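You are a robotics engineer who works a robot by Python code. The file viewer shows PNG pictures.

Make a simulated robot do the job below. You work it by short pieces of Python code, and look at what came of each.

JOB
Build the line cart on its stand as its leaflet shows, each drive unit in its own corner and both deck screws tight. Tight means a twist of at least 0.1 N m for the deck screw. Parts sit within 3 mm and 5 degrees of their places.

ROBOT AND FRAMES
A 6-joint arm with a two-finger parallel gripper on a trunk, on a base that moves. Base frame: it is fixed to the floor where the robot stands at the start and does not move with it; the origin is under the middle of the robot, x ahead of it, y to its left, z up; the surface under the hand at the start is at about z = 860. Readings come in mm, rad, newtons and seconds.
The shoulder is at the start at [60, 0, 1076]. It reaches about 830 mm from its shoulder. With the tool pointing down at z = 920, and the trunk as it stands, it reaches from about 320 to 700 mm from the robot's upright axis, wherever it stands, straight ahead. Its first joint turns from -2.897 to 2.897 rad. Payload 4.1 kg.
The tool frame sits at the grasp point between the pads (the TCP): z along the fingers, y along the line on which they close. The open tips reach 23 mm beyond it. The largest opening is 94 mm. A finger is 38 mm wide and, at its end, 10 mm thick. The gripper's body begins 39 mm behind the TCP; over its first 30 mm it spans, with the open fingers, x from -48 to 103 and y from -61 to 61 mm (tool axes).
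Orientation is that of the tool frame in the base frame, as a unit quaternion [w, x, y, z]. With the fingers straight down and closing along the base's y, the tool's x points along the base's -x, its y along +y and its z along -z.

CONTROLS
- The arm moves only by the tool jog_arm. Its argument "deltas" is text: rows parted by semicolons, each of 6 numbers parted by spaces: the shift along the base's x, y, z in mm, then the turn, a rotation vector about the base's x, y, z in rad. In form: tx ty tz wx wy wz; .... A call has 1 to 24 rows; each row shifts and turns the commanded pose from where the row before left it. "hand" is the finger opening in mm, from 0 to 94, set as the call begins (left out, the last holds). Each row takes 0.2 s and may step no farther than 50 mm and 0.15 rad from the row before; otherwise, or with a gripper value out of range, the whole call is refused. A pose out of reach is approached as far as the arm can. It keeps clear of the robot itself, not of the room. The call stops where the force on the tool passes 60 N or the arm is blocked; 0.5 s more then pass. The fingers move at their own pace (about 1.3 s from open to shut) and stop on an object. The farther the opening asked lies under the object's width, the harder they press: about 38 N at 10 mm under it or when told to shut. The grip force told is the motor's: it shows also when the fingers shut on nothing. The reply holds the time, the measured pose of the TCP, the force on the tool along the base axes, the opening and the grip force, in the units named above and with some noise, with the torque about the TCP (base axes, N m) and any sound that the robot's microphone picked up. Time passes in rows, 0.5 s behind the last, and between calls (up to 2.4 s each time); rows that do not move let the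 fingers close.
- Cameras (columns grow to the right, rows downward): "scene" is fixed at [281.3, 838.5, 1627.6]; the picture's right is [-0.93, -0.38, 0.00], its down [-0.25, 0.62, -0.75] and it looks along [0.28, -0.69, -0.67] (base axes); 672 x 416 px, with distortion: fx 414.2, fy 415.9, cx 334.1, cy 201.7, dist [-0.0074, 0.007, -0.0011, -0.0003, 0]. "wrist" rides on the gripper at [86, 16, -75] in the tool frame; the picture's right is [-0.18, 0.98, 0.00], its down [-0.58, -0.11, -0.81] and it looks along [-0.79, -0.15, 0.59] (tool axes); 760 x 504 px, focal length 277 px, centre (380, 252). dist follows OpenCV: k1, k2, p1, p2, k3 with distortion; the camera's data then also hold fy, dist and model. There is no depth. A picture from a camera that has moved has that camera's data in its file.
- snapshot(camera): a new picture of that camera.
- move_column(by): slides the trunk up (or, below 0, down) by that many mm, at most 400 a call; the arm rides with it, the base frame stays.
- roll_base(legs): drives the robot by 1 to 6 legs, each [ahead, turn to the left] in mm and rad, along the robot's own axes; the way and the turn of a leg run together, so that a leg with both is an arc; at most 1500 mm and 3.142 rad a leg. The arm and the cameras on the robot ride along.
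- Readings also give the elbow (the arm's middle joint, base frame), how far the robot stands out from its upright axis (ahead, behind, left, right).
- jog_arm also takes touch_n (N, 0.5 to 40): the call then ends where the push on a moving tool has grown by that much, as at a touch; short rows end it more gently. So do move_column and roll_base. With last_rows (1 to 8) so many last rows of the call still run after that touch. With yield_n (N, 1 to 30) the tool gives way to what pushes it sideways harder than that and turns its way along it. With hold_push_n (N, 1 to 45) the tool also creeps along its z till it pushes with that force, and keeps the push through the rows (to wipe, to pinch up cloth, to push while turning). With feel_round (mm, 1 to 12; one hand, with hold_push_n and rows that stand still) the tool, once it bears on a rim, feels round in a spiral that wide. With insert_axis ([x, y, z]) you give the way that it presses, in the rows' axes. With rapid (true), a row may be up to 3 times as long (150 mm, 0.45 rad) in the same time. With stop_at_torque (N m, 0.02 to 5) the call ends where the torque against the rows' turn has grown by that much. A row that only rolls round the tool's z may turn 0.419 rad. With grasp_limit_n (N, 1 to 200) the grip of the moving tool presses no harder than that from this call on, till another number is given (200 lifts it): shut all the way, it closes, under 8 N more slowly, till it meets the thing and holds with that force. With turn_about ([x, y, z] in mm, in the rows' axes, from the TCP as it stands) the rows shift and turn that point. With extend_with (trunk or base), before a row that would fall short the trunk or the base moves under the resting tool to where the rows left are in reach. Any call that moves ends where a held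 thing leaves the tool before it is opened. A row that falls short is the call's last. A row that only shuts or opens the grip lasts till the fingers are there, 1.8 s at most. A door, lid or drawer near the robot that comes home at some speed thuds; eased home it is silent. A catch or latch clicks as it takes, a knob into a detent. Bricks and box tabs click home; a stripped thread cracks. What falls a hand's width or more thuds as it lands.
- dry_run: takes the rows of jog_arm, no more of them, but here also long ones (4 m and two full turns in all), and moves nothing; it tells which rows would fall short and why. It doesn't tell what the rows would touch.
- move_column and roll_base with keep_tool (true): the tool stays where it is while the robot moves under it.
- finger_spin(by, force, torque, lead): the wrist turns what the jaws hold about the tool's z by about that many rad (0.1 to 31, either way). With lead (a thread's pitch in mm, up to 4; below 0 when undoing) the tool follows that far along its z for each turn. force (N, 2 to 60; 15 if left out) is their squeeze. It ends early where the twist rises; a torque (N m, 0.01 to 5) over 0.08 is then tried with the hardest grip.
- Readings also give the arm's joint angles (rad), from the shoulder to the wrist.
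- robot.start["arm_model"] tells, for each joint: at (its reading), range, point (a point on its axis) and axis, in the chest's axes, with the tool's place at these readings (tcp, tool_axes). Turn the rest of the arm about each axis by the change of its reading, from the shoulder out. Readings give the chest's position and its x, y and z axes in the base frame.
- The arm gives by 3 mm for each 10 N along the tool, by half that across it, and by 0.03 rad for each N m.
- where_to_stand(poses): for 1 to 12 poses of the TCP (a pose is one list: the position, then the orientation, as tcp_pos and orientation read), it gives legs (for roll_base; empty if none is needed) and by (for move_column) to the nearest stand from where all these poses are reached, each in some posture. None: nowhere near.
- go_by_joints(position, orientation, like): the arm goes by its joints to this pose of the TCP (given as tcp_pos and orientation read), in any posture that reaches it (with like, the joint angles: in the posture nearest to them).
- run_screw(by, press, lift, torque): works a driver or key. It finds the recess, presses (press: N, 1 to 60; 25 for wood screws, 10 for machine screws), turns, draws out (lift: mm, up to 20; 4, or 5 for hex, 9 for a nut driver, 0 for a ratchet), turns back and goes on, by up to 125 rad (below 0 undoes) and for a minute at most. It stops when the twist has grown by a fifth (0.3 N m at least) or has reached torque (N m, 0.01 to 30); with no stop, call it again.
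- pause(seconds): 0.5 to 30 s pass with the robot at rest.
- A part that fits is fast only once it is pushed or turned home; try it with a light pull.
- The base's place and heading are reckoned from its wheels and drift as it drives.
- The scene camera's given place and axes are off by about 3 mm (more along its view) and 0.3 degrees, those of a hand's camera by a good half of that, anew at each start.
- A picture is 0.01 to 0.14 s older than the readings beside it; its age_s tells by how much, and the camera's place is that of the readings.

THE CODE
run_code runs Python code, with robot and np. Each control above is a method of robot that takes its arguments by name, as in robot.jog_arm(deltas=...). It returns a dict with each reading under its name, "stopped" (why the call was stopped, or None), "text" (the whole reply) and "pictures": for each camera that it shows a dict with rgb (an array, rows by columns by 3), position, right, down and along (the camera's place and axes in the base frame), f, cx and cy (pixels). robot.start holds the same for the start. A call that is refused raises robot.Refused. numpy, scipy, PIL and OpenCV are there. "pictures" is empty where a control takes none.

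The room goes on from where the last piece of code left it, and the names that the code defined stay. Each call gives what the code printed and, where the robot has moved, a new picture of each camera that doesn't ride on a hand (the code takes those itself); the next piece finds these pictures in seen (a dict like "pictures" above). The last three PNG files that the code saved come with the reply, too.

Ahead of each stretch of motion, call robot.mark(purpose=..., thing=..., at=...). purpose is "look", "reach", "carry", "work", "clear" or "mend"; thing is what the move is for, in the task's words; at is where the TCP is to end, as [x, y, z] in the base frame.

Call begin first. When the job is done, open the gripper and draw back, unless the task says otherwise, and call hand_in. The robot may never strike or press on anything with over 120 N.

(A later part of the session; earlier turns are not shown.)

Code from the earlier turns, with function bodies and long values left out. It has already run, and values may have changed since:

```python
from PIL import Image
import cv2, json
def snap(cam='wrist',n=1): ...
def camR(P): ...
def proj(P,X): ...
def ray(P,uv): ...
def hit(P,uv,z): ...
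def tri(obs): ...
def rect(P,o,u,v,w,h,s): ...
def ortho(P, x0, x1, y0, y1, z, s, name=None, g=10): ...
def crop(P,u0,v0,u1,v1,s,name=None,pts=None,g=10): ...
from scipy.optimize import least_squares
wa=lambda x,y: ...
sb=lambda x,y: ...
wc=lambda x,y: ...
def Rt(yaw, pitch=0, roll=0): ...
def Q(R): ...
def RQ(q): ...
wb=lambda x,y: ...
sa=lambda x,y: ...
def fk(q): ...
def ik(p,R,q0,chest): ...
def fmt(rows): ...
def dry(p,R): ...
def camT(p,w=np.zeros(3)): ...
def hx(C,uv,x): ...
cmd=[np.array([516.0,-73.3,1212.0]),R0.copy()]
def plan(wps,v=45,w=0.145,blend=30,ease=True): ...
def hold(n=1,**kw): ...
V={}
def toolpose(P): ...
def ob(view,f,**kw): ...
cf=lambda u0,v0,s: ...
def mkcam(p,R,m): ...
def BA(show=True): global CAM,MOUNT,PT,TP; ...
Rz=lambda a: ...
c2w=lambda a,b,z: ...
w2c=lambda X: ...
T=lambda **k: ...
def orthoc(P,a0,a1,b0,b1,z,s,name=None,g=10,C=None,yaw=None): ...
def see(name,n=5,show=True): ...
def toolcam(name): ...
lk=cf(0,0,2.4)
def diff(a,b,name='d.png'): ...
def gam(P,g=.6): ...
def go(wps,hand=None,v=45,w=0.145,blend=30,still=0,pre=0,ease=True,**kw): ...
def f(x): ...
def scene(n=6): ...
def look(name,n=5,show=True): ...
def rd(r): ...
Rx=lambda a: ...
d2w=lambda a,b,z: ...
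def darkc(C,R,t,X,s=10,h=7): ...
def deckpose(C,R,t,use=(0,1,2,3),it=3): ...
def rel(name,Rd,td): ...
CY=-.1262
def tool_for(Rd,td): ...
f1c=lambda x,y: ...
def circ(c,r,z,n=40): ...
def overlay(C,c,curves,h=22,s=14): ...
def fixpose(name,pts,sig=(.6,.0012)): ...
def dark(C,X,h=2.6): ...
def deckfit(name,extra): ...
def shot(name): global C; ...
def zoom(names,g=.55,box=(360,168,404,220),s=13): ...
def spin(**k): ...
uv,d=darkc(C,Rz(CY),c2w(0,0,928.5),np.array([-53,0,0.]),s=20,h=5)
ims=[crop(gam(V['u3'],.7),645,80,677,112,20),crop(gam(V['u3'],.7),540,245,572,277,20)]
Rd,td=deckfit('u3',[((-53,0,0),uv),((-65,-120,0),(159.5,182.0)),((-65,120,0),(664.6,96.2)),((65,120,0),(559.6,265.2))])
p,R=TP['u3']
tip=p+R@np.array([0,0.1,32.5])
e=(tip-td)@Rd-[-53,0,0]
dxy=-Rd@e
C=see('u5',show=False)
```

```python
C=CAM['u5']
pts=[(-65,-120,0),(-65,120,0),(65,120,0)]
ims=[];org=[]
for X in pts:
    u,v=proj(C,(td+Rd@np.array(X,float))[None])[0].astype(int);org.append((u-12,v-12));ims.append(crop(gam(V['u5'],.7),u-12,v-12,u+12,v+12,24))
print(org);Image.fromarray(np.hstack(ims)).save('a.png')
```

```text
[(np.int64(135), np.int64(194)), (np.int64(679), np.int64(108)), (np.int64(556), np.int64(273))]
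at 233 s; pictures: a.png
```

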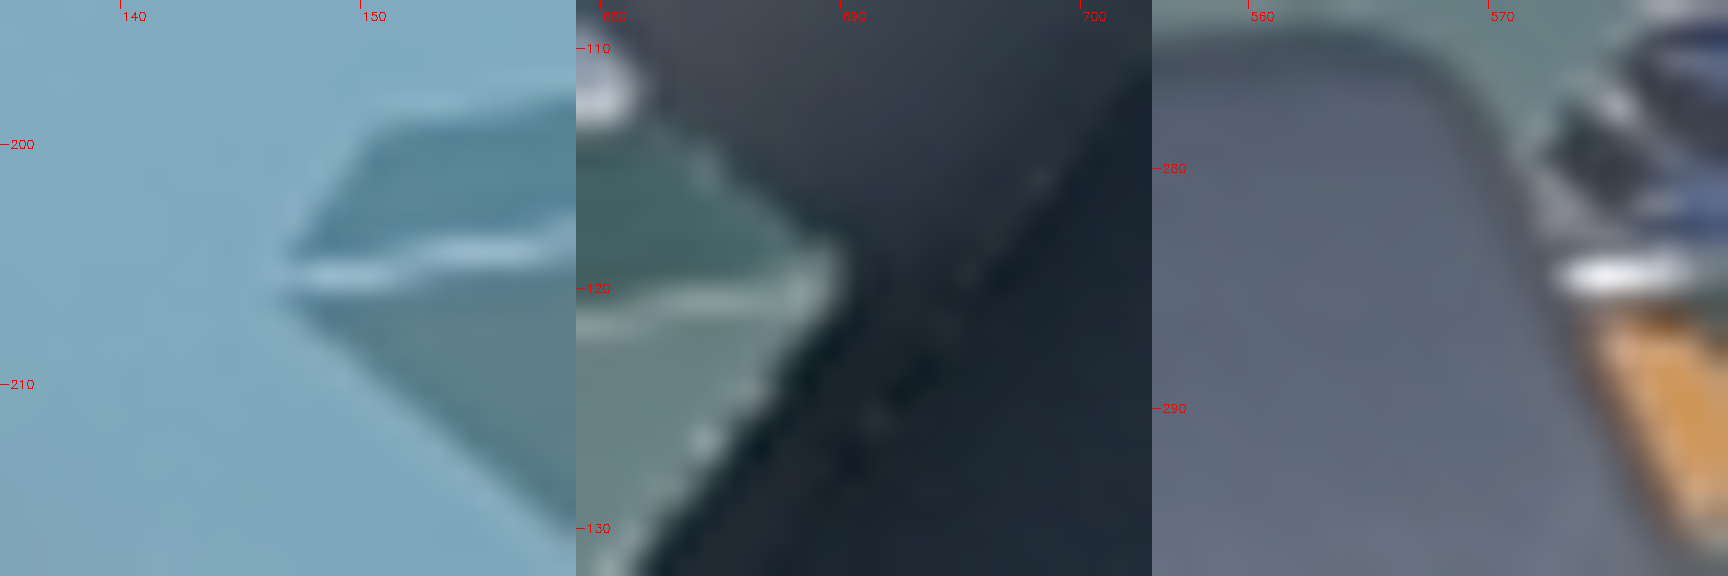

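```python
Rd5,td5=deckfit('u5',[((-65,-120,0),(146.2,206.0)),((-65,120,0),(690.4,120.0))])
d=ray(CAM['u5'],(382.8,202.4));o=CAM['u5']['position']
o2=(o-td5)@Rd5;d2=d@Rd5
print('head top if on axis',o2+d2*(-53-o2[0])/d2[0])
d=ray(CAM['s6'],(383,200.6));o=CAM['s6']['position'];o2=w2c(o);d2=d@Rz(CY)
print('s6 head top if on axis',o2+d2*(53.5-o2[0])/d2[0]-[0,0,928.5],w2c(TP['s6'][0]))
```

```text
deck [  0.58  -0.46 928.75] [ 0.63 -0.08 -3.35] res 0.1491639425568394 tcp in deck [-54.05  -0.32  28.9 ]
head top if on axis [-53.    -0.62   8.48]
s6 head top if on axis [53.5  -0.77  9.12] [ 53.64  -0.69 958.03]
at 233 s; pictures: none, as the robot has not moved
```

```python
robot.mark(purpose='work',thing='near deck screw',at=[467.7,73.1,952.6])
r=go([(cmd[0]+[0.55,0.1,0],None)],v=1.5,ease=False)
r=spin(by=31,force=15,torque=.2,lead=1.0)
print(r['text'][-200:])
C=see('u6')
```

```text
t 233.7 p [466.3, 73.5, 957.8] ypr [-0.128, -0.008, 0.003] F [-0.2, -0.1, 0.6] M [0.0, 0.01, -0.01] gap 9.4 37.9
   rows 1 cmd [466.98  70.22 957.4 ] fk [467.67  72.59 957.02]
t 291.2 p [467.5, 74.1, 954.3] ypr [-2.422, 0.015, 0.012] F [-0.4, -0.1, 0.1] M [0.01, 0.03, 0.0] gap 16.5 0.1
   >> mean force: [0.21, 0.13, 0.16] | fingers rolled: 27.402 | strokes: 10
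[-0.246, 0.131, 0.0, 2.396, -0.009, 0.597, 2.676] []
, -0.005]
stands out: [458.0, 255.0, 272.0, 268.0]
chest position: [112.8, 0.6, 1081.4]
chest axes: [[1.0, 0.0015, 0.0], [-0.0015, 1.0, -0.0001], [0.0, 0.0001, 1.0]]
fingers rolled: 27.402
strokes: 10
   cam in tool [ 84.3   17.01 -74.37] vs cmd [-67.27  55.49 -72.7 ] chest [ 112.8    0.6 1081.4]
   pose-cmd [ 0.27  2.69 -3.09] [   21.18    -9.82 -2296.11]
at 291 s; pictures: scene, look.png
```

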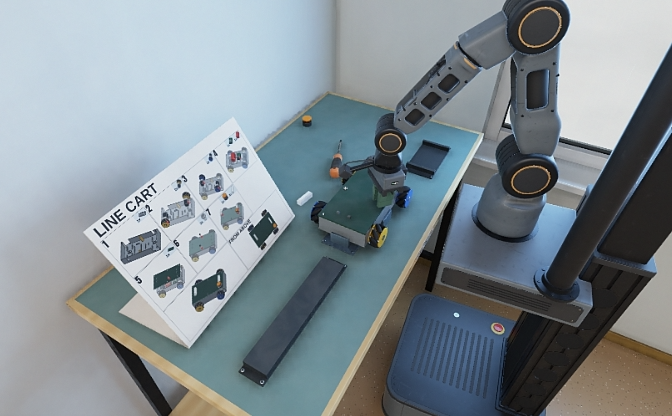

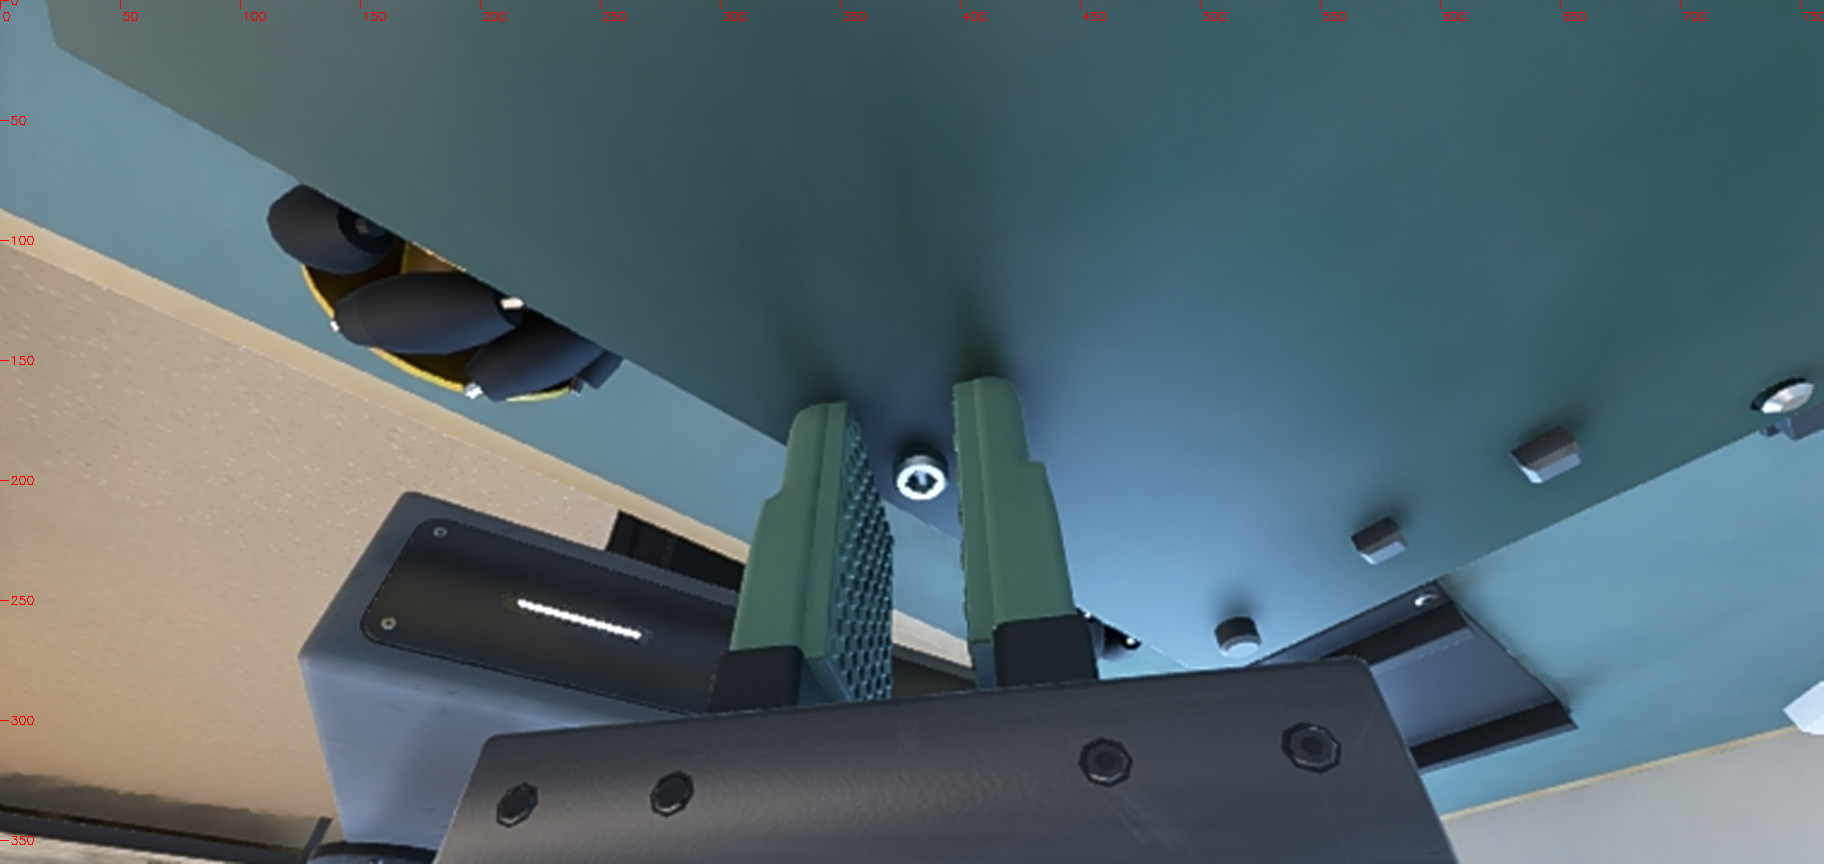

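```python
r=spin(by=14,force=25,torque=.2,lead=1.0)
print(r['text'][-200:])
C=see('u7',show=False)
zoom(['t0','u6','u7'],box=(360,175,404,220))
```

```text
t 319.2 p [467.3, 74.2, 953.3] ypr [-1.036, -0.004, 0.021] F [-0.2, -0.2, -0.4] M [-0.01, -0.02, 0.0] gap 17.2 0.0
   >> mean force: [0.23, -0.41, 0.27] | fingers rolled: 5.445 | strokes: 5 | stopped: it turns too hard, or the strokes slip, at about 0.16 N m
[-0.239, 0.133, 0.0, 2.4, 0.005, 0.588, 1.274] []
: [112.8, 0.5, 1081.4]
chest axes: [[1.0, 0.0015, 0.0], [-0.0015, 1.0, -0.0001], [0.0, 0.0001, 1.0]]
fingers rolled: 5.445
strokes: 5
stopped: it turns too hard, or the strokes slip, at about 0.16 N m
   cam in tool [ 85.78  15.16 -73.97] vs cmd [ 42.32  80.29 -69.8 ] chest [ 112.8    0.5 1081.4]
   pose-cmd [ 0.6   2.76 -4.44] [  16.19  -14.26 -911.58]
at 319 s; pictures: scene, a.png
```

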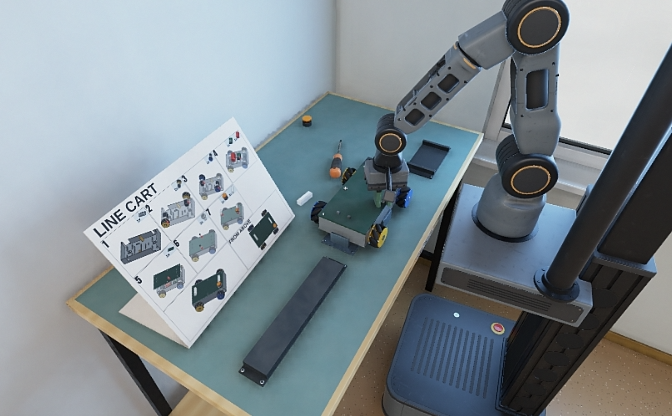

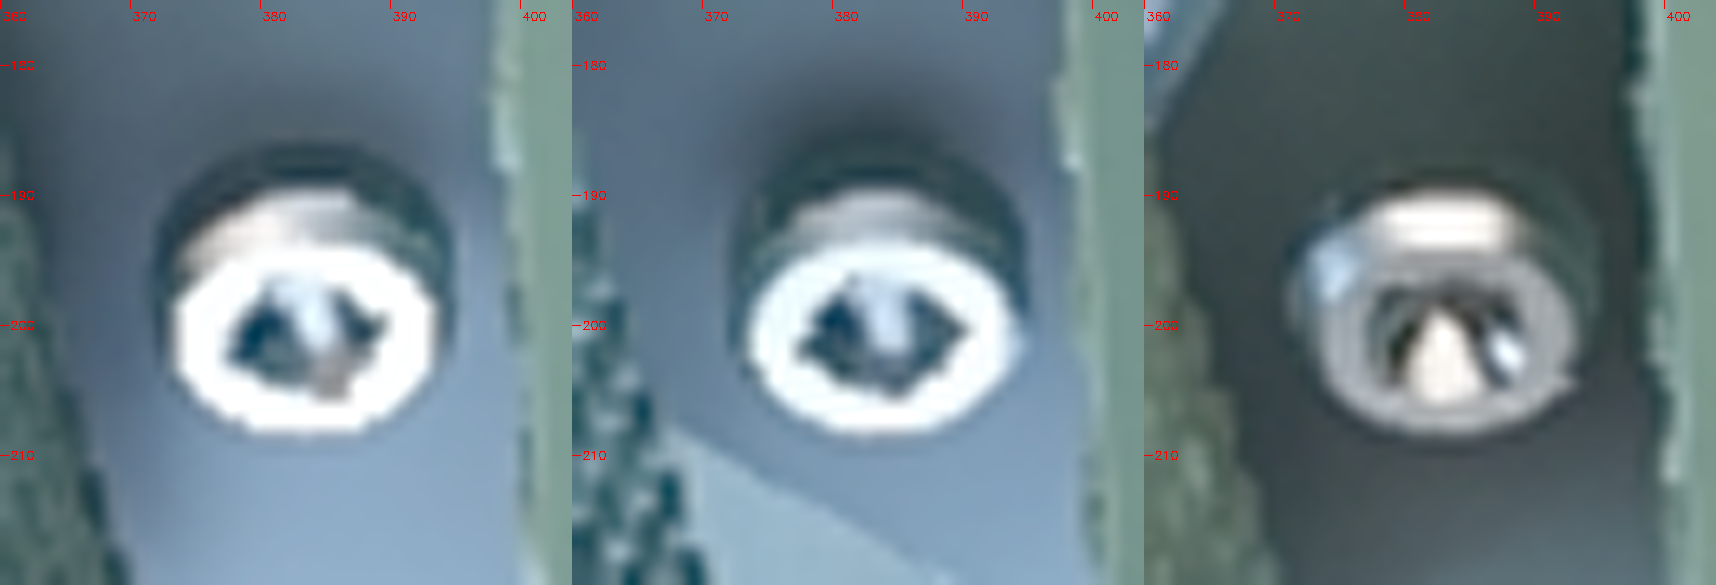

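```python
r=hold(1,hand=0,grasp_limit_n=200)
Rn=RQ(r['orientation']);ax=Rn[:,2]
st=np.array([.11,.11,.11,.11,.04,.02,.01])
rows=np.zeros((len(st),6));rows[:,3:]=st[:,None]*ax
r=rd(robot.jog_arm(deltas=fmt(rows),stop_at_torque=0.4))
C=see('u8',n=8,show=False)
r=hold(1)
ims=[ortho(CAM[nm],455,480,61,86,932.7,20,None,g=0) for nm in ['u7','u8']]
Image.fromarray(np.hstack(ims)).save('a.png')
```

```text
t 319.8 p [467.2, 74.2, 953.3] ypr [-1.036, -0.005, 0.019] F [0.1, 0.3, 0.0] M [-0.01, -0.1, -0.01] gap 9.1 38.0
   >> mean force: [-0.08, -0.17, 0.13]
t 321.4 p [467.1, 74.2, 953.3] ypr [-1.548, 0.005, 0.02] F [-0.9, -0.4, 0.1] M [-0.03, 0.01, 0.07] gap 9.0 37.6
   cam in tool [ 84.54  14.09 -74.48] vs cmd [  0.39  89.04 -71.1 ] chest [ 112.8    0.5 1081.4]
   pose-cmd [-0.35  2.39 -4.17] [   18.33   -13.06 -1423.09]
t 321.6 p [467.1, 74.2, 953.4] ypr [-1.548, 0.005, 0.02] F [-0.1, 0.4, 0.2] M [0.05, -0.09, -0.01] gap 9.0 38.1
   >> mean force: [-0.39, 0.37, -0.07]
at 322 s; pictures: scene, a.png
```

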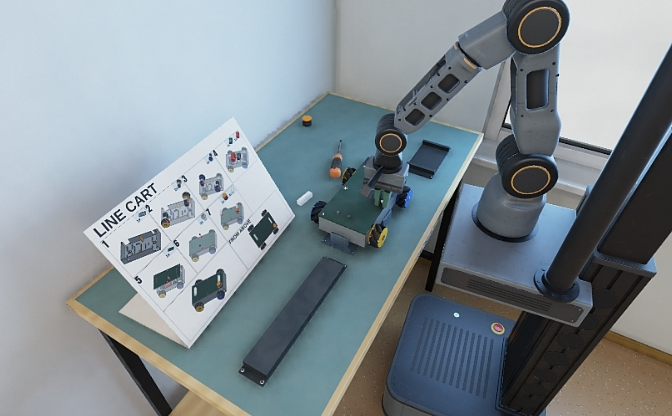

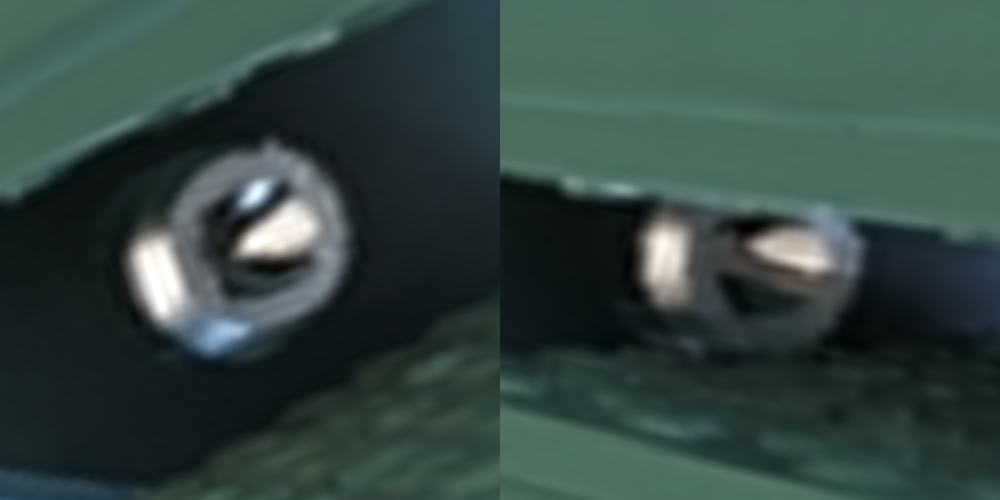

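```python
a=np.hstack([crop(gam(V[n],.6),368,184,398,214,15) for n in ['t0','t1','t2','t3']])
b=np.hstack([crop(gam(V[n],.6),368,184,398,214,15) for n in ['u6','u7','u8','u8']])
Image.fromarray(np.vstack([a,b])).save('a.png')
```

```text
at 322 s; pictures: a.png
```

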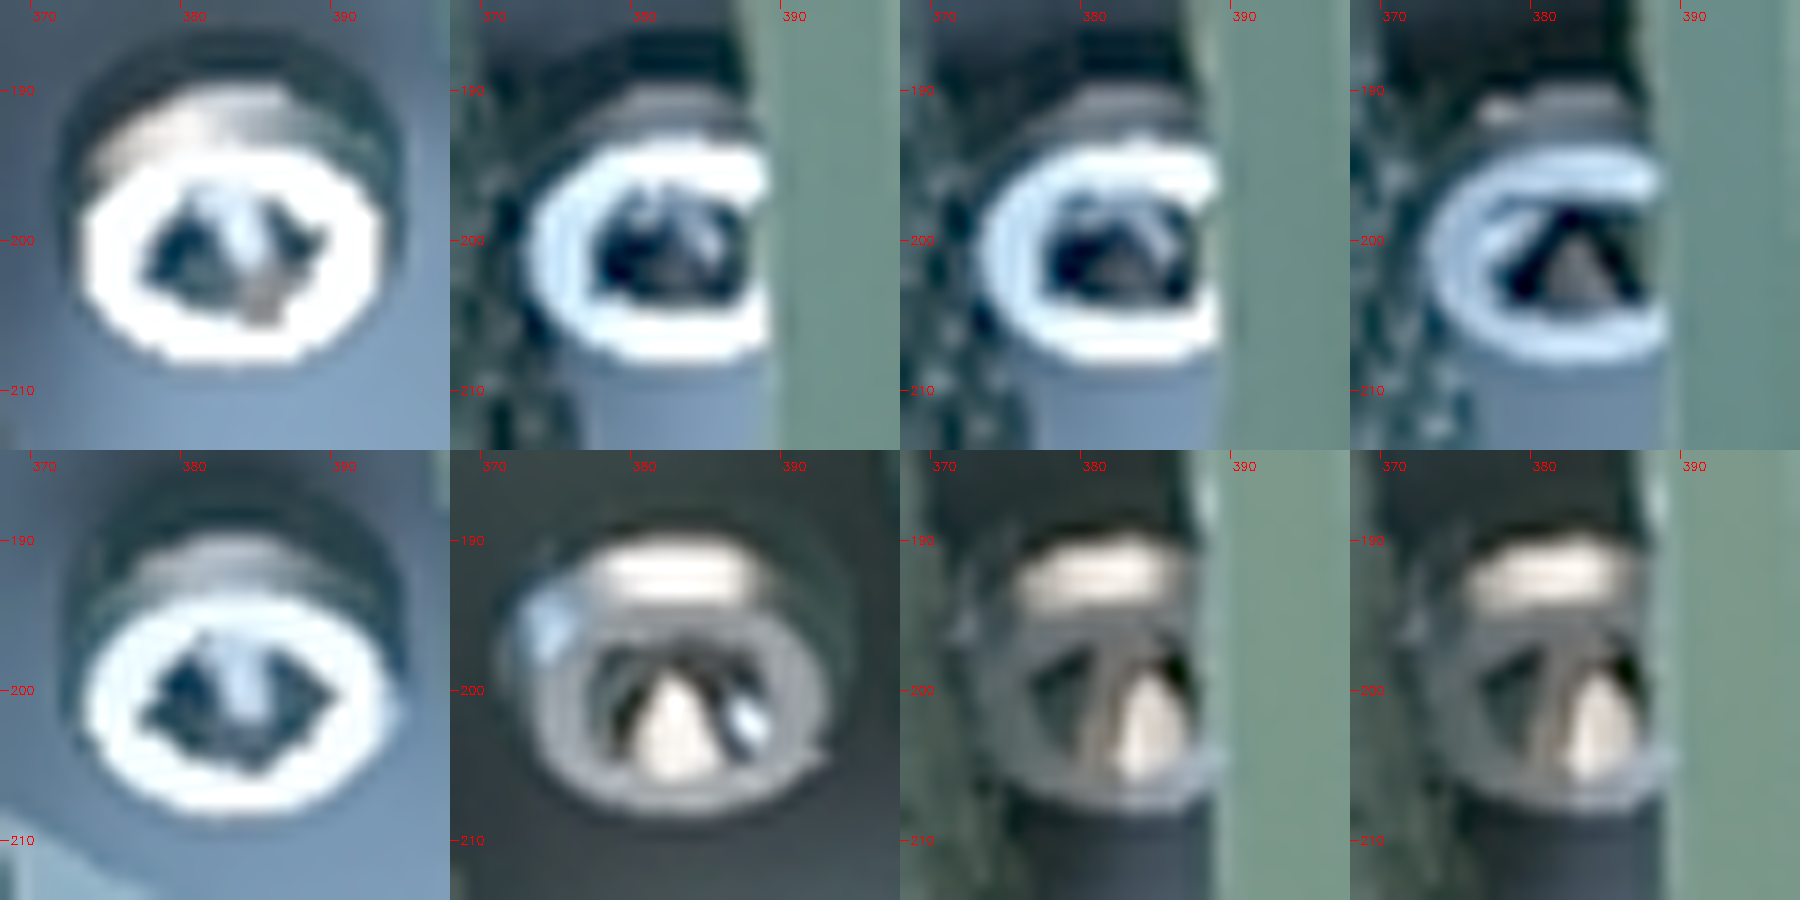

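```python
def headrect(nm,uv,s=30,h=6):
    C=CAM[nm];c=hit(C,uv,TP[nm][0][2]-20.2)
    return rect(C,[c[0]+h,c[1]+h,c[2]],[0,-1,0],[-1,0,0],2*h,2*h,s)
def star(ang,s=30,h=6,r1=3.0,r2=2.1):
    P=[]
    for k in range(4):
        for da,rr in ((-8,r1),(8,r1),(45,r2)):
            t=np.radians(ang+90*k+da);P.append((h*s+rr*s*np.cos(t),h*s-rr*s*np.sin(t)))
    return np.array(P)
ims=[]
for nm,uv in [('t0',(383.5,201.0)),('t1',(383.1,200.8)),('t2',(383.1,200.8)),('t3',(382.9,200.8)),('u7',(383.4,201.2)),('u8',(382.6,201.0))]:
    im=(255*(headrect(nm,uv)/255.)**.6).astype(np.uint8).copy()
    yy,xx=np.mgrid[:360,:360];rr=np.hypot(xx-180,yy-180)/30
    f=im.astype(float);green=(f[...,1]-f[...,2]>4)&(f[...,1]-f[...,0]>22)&(f[...,1]>115)
    green=cv2.dilate(green.astype(np.uint8),np.ones((21,21)))>0
    ring=np.median(f[(rr>3.2)&(rr<3.9)&~green],0);dv=np.clip(np.linalg.norm(f-ring,axis=2)/(.35*np.linalg.norm(ring)),0,1)
    sc=[]
    for a in range(0,90,2):
        m=np.zeros((360,360),np.uint8);cv2.fillPoly(m,[star(a).round().astype(np.int32)],1);m=cv2.GaussianBlur(m.astype(float),(0,0),7)
        w=(rr>1.8)&(rr<3.5)&~green;sc.append(np.corrcoef(m[w],dv[w])[0,1])
    a=2*int(np.argmax(sc));print(nm,a,round(max(sc),2),round(min(sc),2))
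    cv2.polylines(im,[star(a).round().astype(np.int32)],True,(255,0,0),1);ims.append(im)
Image.fromarray(np.vstack([np.hstack(ims[:3]),np.hstack(ims[3:])])).save('a.png')
```

```text
t0 74 0.79 0.6
t1 74 0.81 0.6
t2 70 0.83 0.56
t3 56 0.67 0.3
u7 64 0.6 0.55
u8 28 0.5 0.17
at 322 s; pictures: a.png
```

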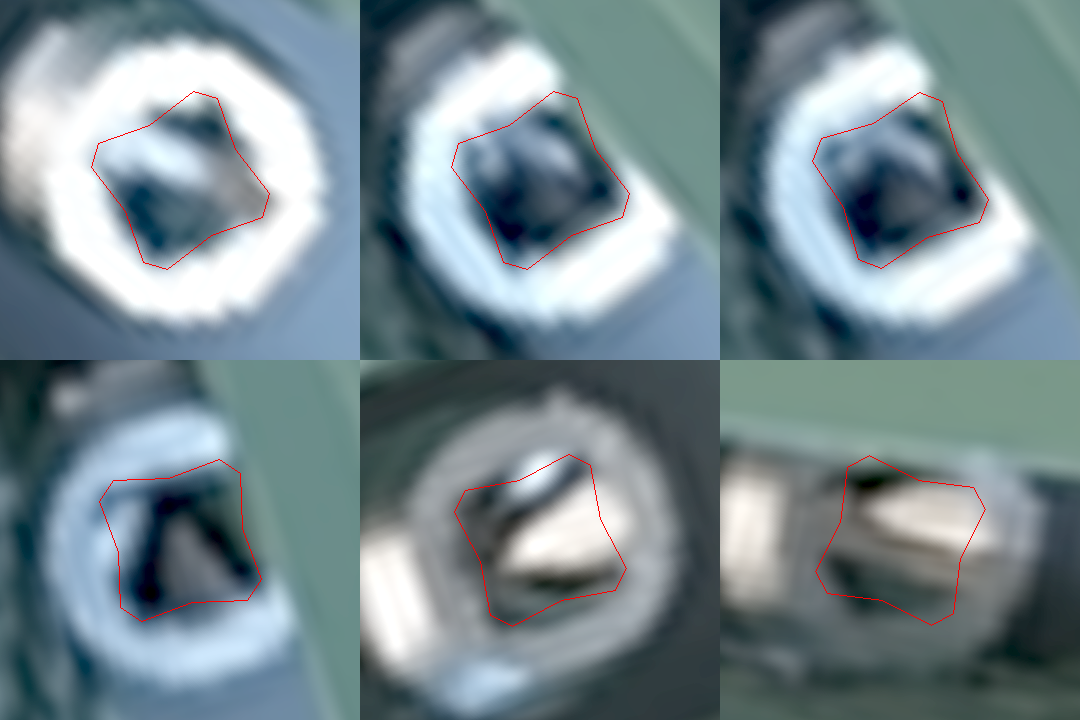

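```python
for n in V:
    if n not in CAM:
        try:
            p,R=TP[n] if n in TP else toolpose(V[n]);C=mkcam(p,R,MOUNT);C['rgb']=V[n]['rgb'];CAM[n]=C
        except Exception as e: print(n,e)
CAM['S2']=scene()
def views(X,maxn=12):
    out=[]
    for n,C in CAM.items():
        u,v=proj(C,np.array([X],float))[0];H,W=C['rgb'].shape[:2]
        if 8<u<W-8 and 8<v<H-8:
            if n[0]!='S' and ((190<u<590 and v>280) or (290<u<460 and v>160)): continue
            out.append((round(np.linalg.norm(C['position']-X)),n,int(u),int(v)))
    return sorted(out)[:maxn]
def sheet(X,vs,name,size=45,px=300,cols=6,curves=None):
    ims=[]
    for d,n,u,v in vs:
        C=CAM[n];zc=(np.array(X)-C['position'])@np.array(C['along']);h=max(8,int(size*C['f']/zc));s=px/(2*h)
        M=np.array([[s,0,-(u-h-.5)*s-.5],[0,s,-(v-h-.5)*s-.5]]);im=cv2.warpAffine(C['rgb'],M,(px,px),flags=cv2.INTER_CUBIC)
        if curves is not None:
            for cu in curves: cv2.polylines(im,[((proj(C,np.array(cu))-[u-h,v-h])*s).round().astype(np.int32)],False,(255,0,0),1)
        cv2.putText(im,'%s %d'%(n,d),(3,14),0,.5,(255,0,0),1);ims.append(im);SH[n]=(u-h,v-h,s,(len(ims)-1)%cols*px,(len(ims)-1)//cols*px)
    while len(ims)%cols: ims.append(np.zeros_like(ims[0]))
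    Image.fromarray(np.vstack([np.hstack(ims[i:i+cols]) for i in range(0,len(ims),cols)])).save(name)
SH={}
for nm,X in [('a.png',[688,70,868]),('b.png',[520,-435,868]),('c.png',[853.3,-293.3,874])]:
    vs=views(X,18);print(vs);sheet(X,vs,nm)
```

```text
[(275, 'f2', 530, 276), (276, 's2', 740, 235), (278, 's3', 741, 235), (286, 's1', 715, 212), (311, 'u7', 627, 212), (316, 'f1', 506, 216), (347, 'r1', 502, 265), (394, 'dk3', 697, 358), (395, 'dk2', 692, 358), (396, 'dk4', 695, 350), (400, 'dk1', 685, 341), (508, 'W1', 491, 123), (535, 'y2b', 79, 338), (535, 'y2c', 79, 338), (560, 'y2a', 129, 295), (574, 'W0', 483, 180), (1155, 'S', 305, 197), (1155, 'S2', 305, 197)]
[(380, 'dk3', 156, 279), (381, 'dk2', 156, 276), (382, 'dk4', 160, 273), (386, 'dk1', 165, 263), (501, 'r1', 30, 262), (570, 'W1', 118, 71), (579, 't2', 644, 320), (585, 't1', 608, 329), (598, 'W0', 181, 146), (608, 'c1', 61, 208), (1504, 'S', 410, 122), (1504, 'S2', 410, 122)]
[(230, 'bt1', 161, 196), (245, 'bt3', 163, 289), (253, 'bt2', 172, 265), (516, 's7', 18, 283), (608, 'u8', 681, 320), (612, 'l2', 189, 369), (746, 'b1c', 143, 383), (751, 'b1a', 148, 368), (927, 'y2b', 49, 385), (928, 'y2c', 49, 385), (943, 'y2a', 83, 352), (1476, 'S', 307, 121), (1476, 'S2', 307, 121)]
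at 322 s; pictures: a.png, b.png, c.png
```

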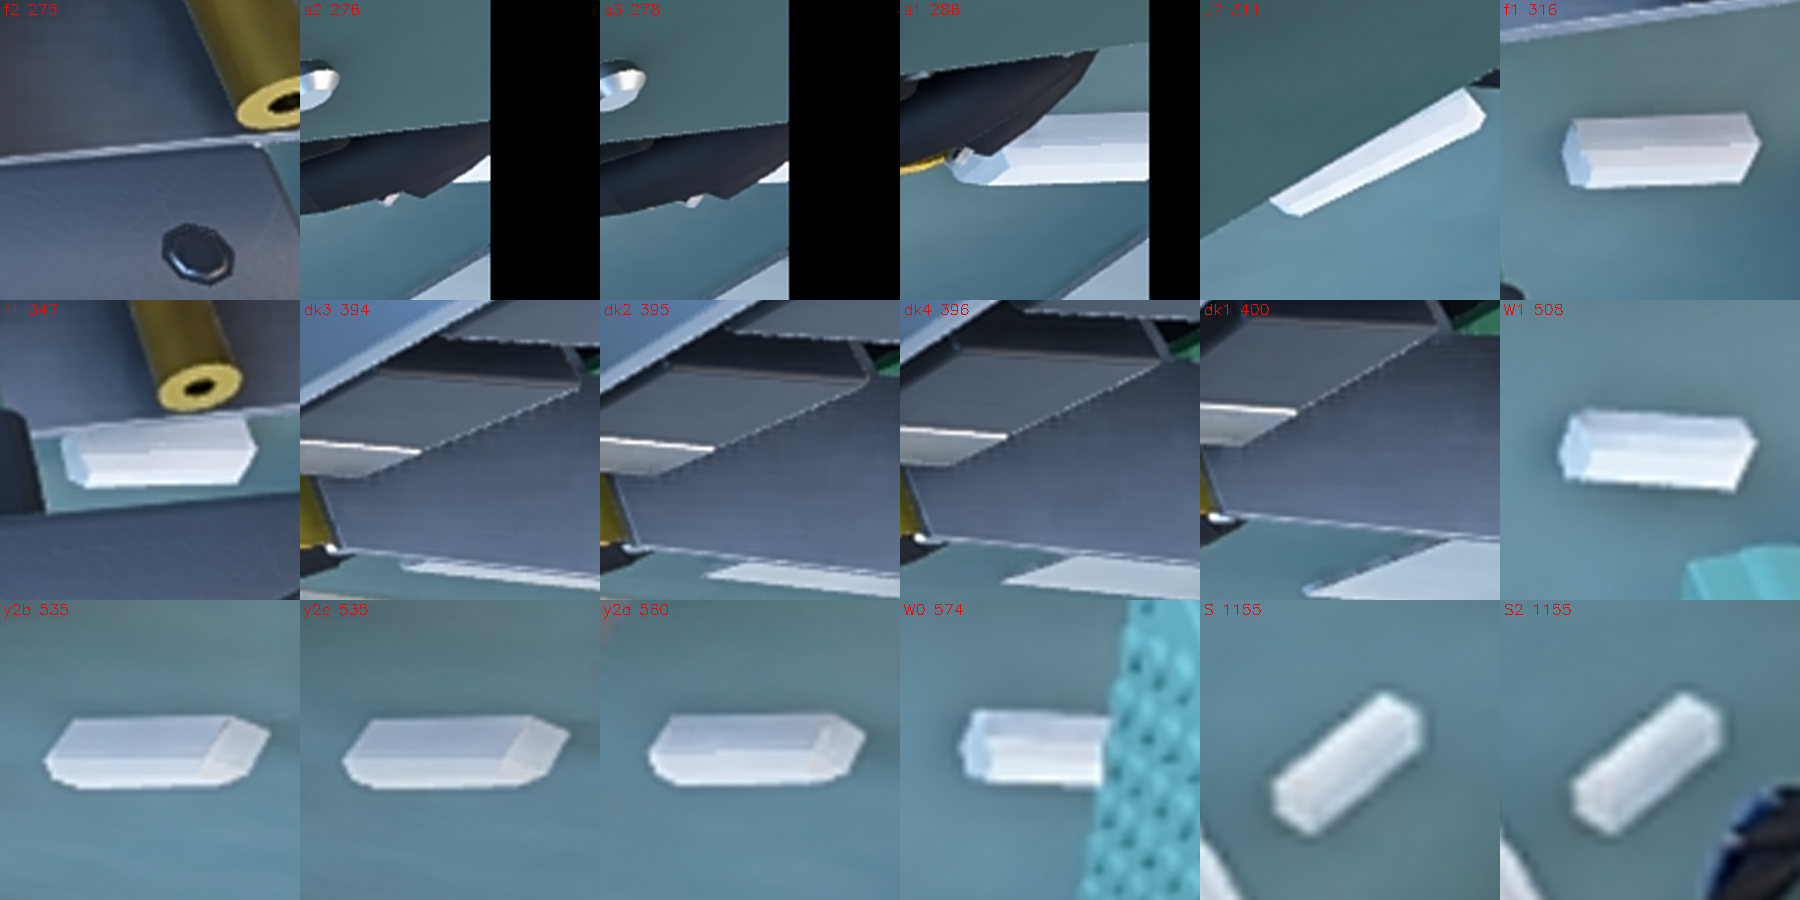

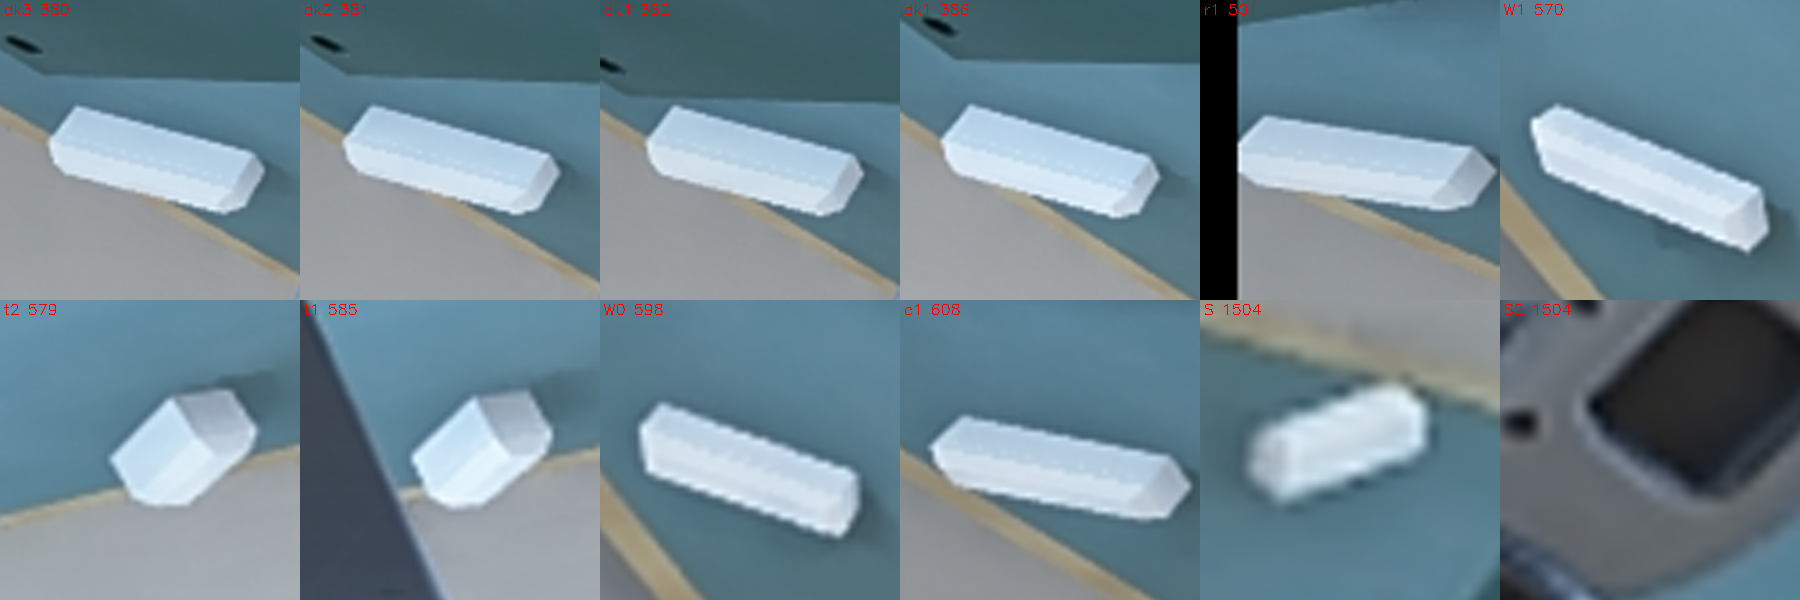

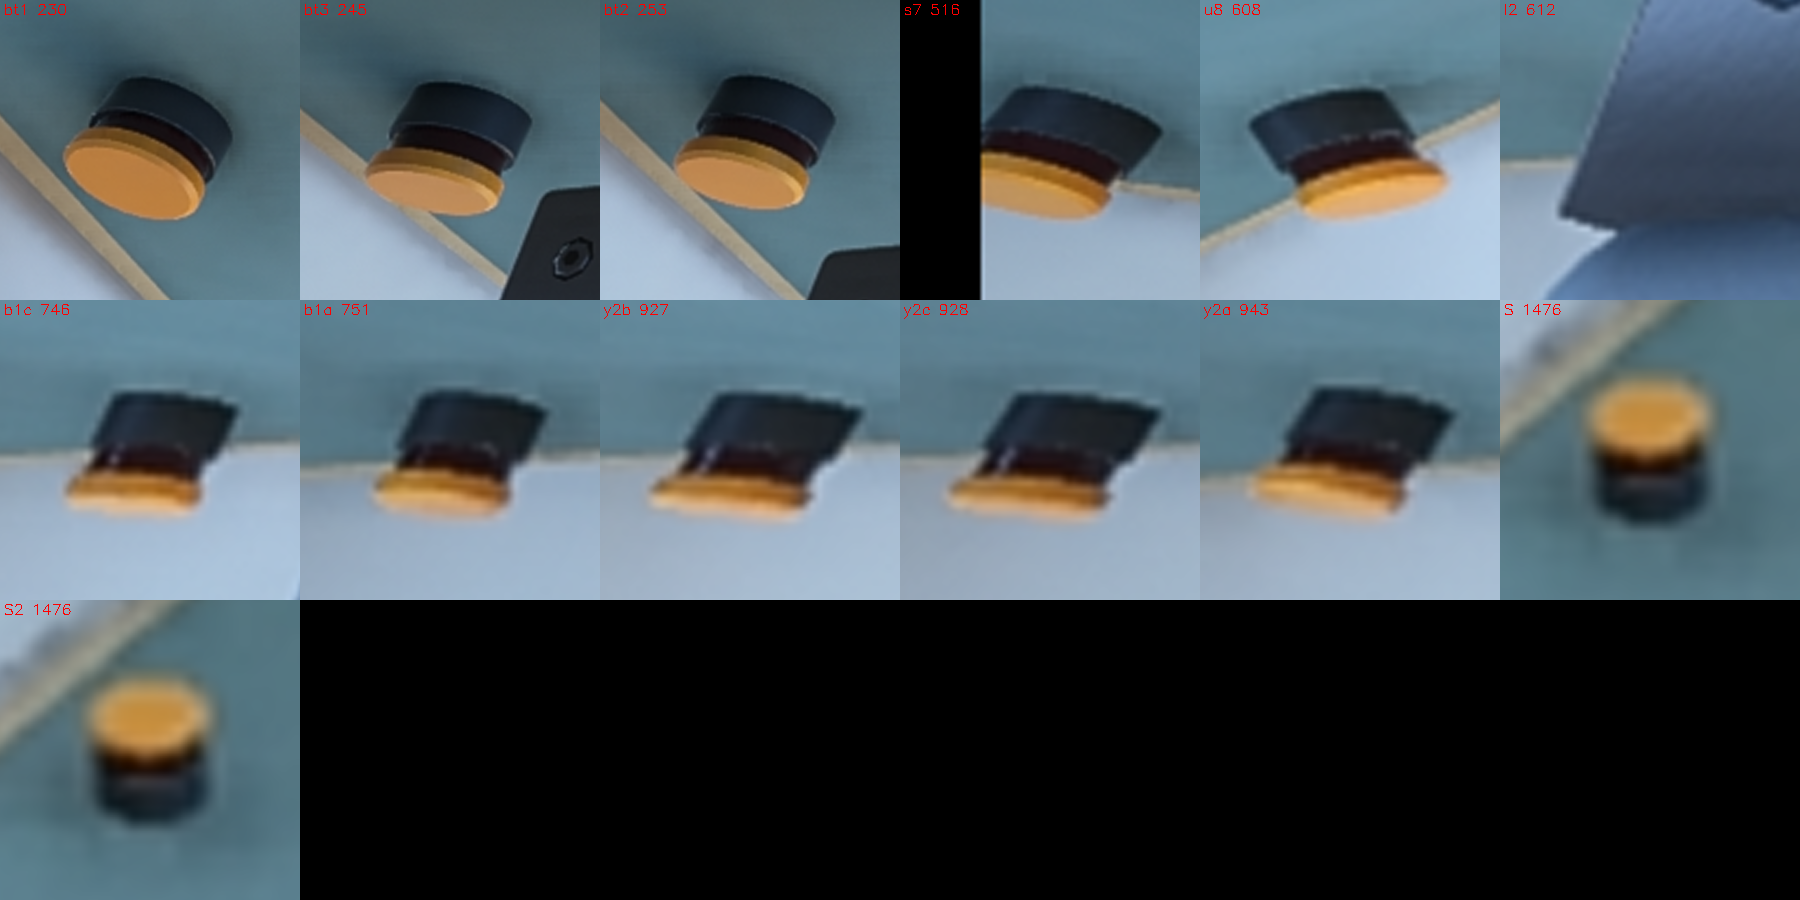

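```python
def lampv(dim):
    L,W,h1,h2,wt=dim
    return np.array([(sx*L/2,sy*w/2,h) for sx in(-1,1) for sy,w,h in[(-1,W,0),(-1,W,h1),(-1,wt,h2),(1,wt,h2),(1,W,h1),(1,W,0)]])
def lampcurves(Vv): return [Vv[[0,1,2,3,4,5,0]],Vv[[6,7,8,9,10,11,6]]]+[Vv[[i,i+6]] for i in range(6)]
DIRS=np.array([(np.cos(t),np.sin(t)) for t in np.linspace(0,2*np.pi,36,endpoint=False)])
def sil(n,X,size=45,s=8,chan=0,frac=.5):
    C=CAM[n];u,v=proj(C,np.array([X],float))[0].astype(int);zc=(np.array(X)-C['position'])@np.array(C['along']);h=max(8,int(size*C['f']/zc))
    M=np.array([[s,0,-(u-h-.5)*s-.5],[0,s,-(v-h-.5)*s-.5]]);im=cv2.warpAffine(C['rgb'],M,(2*h*s,2*h*s),flags=cv2.INTER_CUBIC).astype(float)
    g=im[...,chan];c=h*s;fg=np.percentile(g[c-s*2:c+s*2,c-s*2:c+s*2],20);bg=np.median(g[g>0])
    m=(g>bg+frac*(fg-bg))&(im[...,2]>im[...,0]-3)
    m=cv2.morphologyEx(m.astype(np.uint8),cv2.MORPH_OPEN,np.ones((5,5)))
    nn,lab=cv2.connectedComponents(m);P=np.argwhere(lab==lab[c,c])[:,::-1]
    return ((P+.5)/s+[u-h,v-h])
obs=[]
for n in ['f1','W1','y2b','y2a','S']: obs.append((0,n,(sil(n,[688,70,868],frac=.4)@DIRS.T).max(0)))
for n in ['W1','W0','c1']: obs.append((1,n,(sil(n,[520,-435,872],frac=.4)@DIRS.T).max(0)))
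for n in ['dk1','dk2','dk3']: obs.append((1,n,(sil(n,[520,-435,872],chan=2,frac=.42)@DIRS.T).max(0)))
def f(x):
    res=[]
    for i,(k,n,sup) in enumerate(obs):
        Vv=lampv(x[6:11])@Rz(x[3*k+2]).T+[x[3*k],x[3*k+1],860]
        res.append(((proj(CAM[n],Vv)+x[11+2*i:13+2*i])@DIRS.T).max(0)-sup)
    return np.r_[np.concatenate(res),x[11:]*2]
s=least_squares(f,np.r_[688,70,1.7,520,-435,1.7,46,16,12,18,7,np.zeros(2*len(obs))],loss='soft_l1',f_scale=.4)
print(s.x[:11],s.x[11:],np.abs(s.fun).mean());LP=[s.x[:3],s.x[3:6]];LD=s.x[6:11]
for k,nm,ns in[(0,'a.png',['f1','W1','y2b','S','r1','s1']),(1,'b.png',['dk1','dk3','W1','t1','S','r1'])]:
    X=[*LP[k][:2],868];Vv=lampv(LD)@Rz(LP[k][2]).T+[*LP[k][:2],860]
    sheet(X,[v for v in views(X,40) if v[1] in ns],nm,px=450,cols=3,curves=lampcurves(Vv))
```

```text
[ 688.53   71.39    1.32  526.53 -441.5     0.91   48.92   14.61   13.49   15.91    7.24] [ 0.15  0.25  0.28  0.1  -0.12  0.54 -0.65  0.17  0.06 -0.08  0.14 -0.09  0.21 -0.06  0.15 -0.1  -0.52  0.21 -0.48  0.29  0.01  0.07] 0.255072026470001
at 322 s; pictures: a.png, b.png
```

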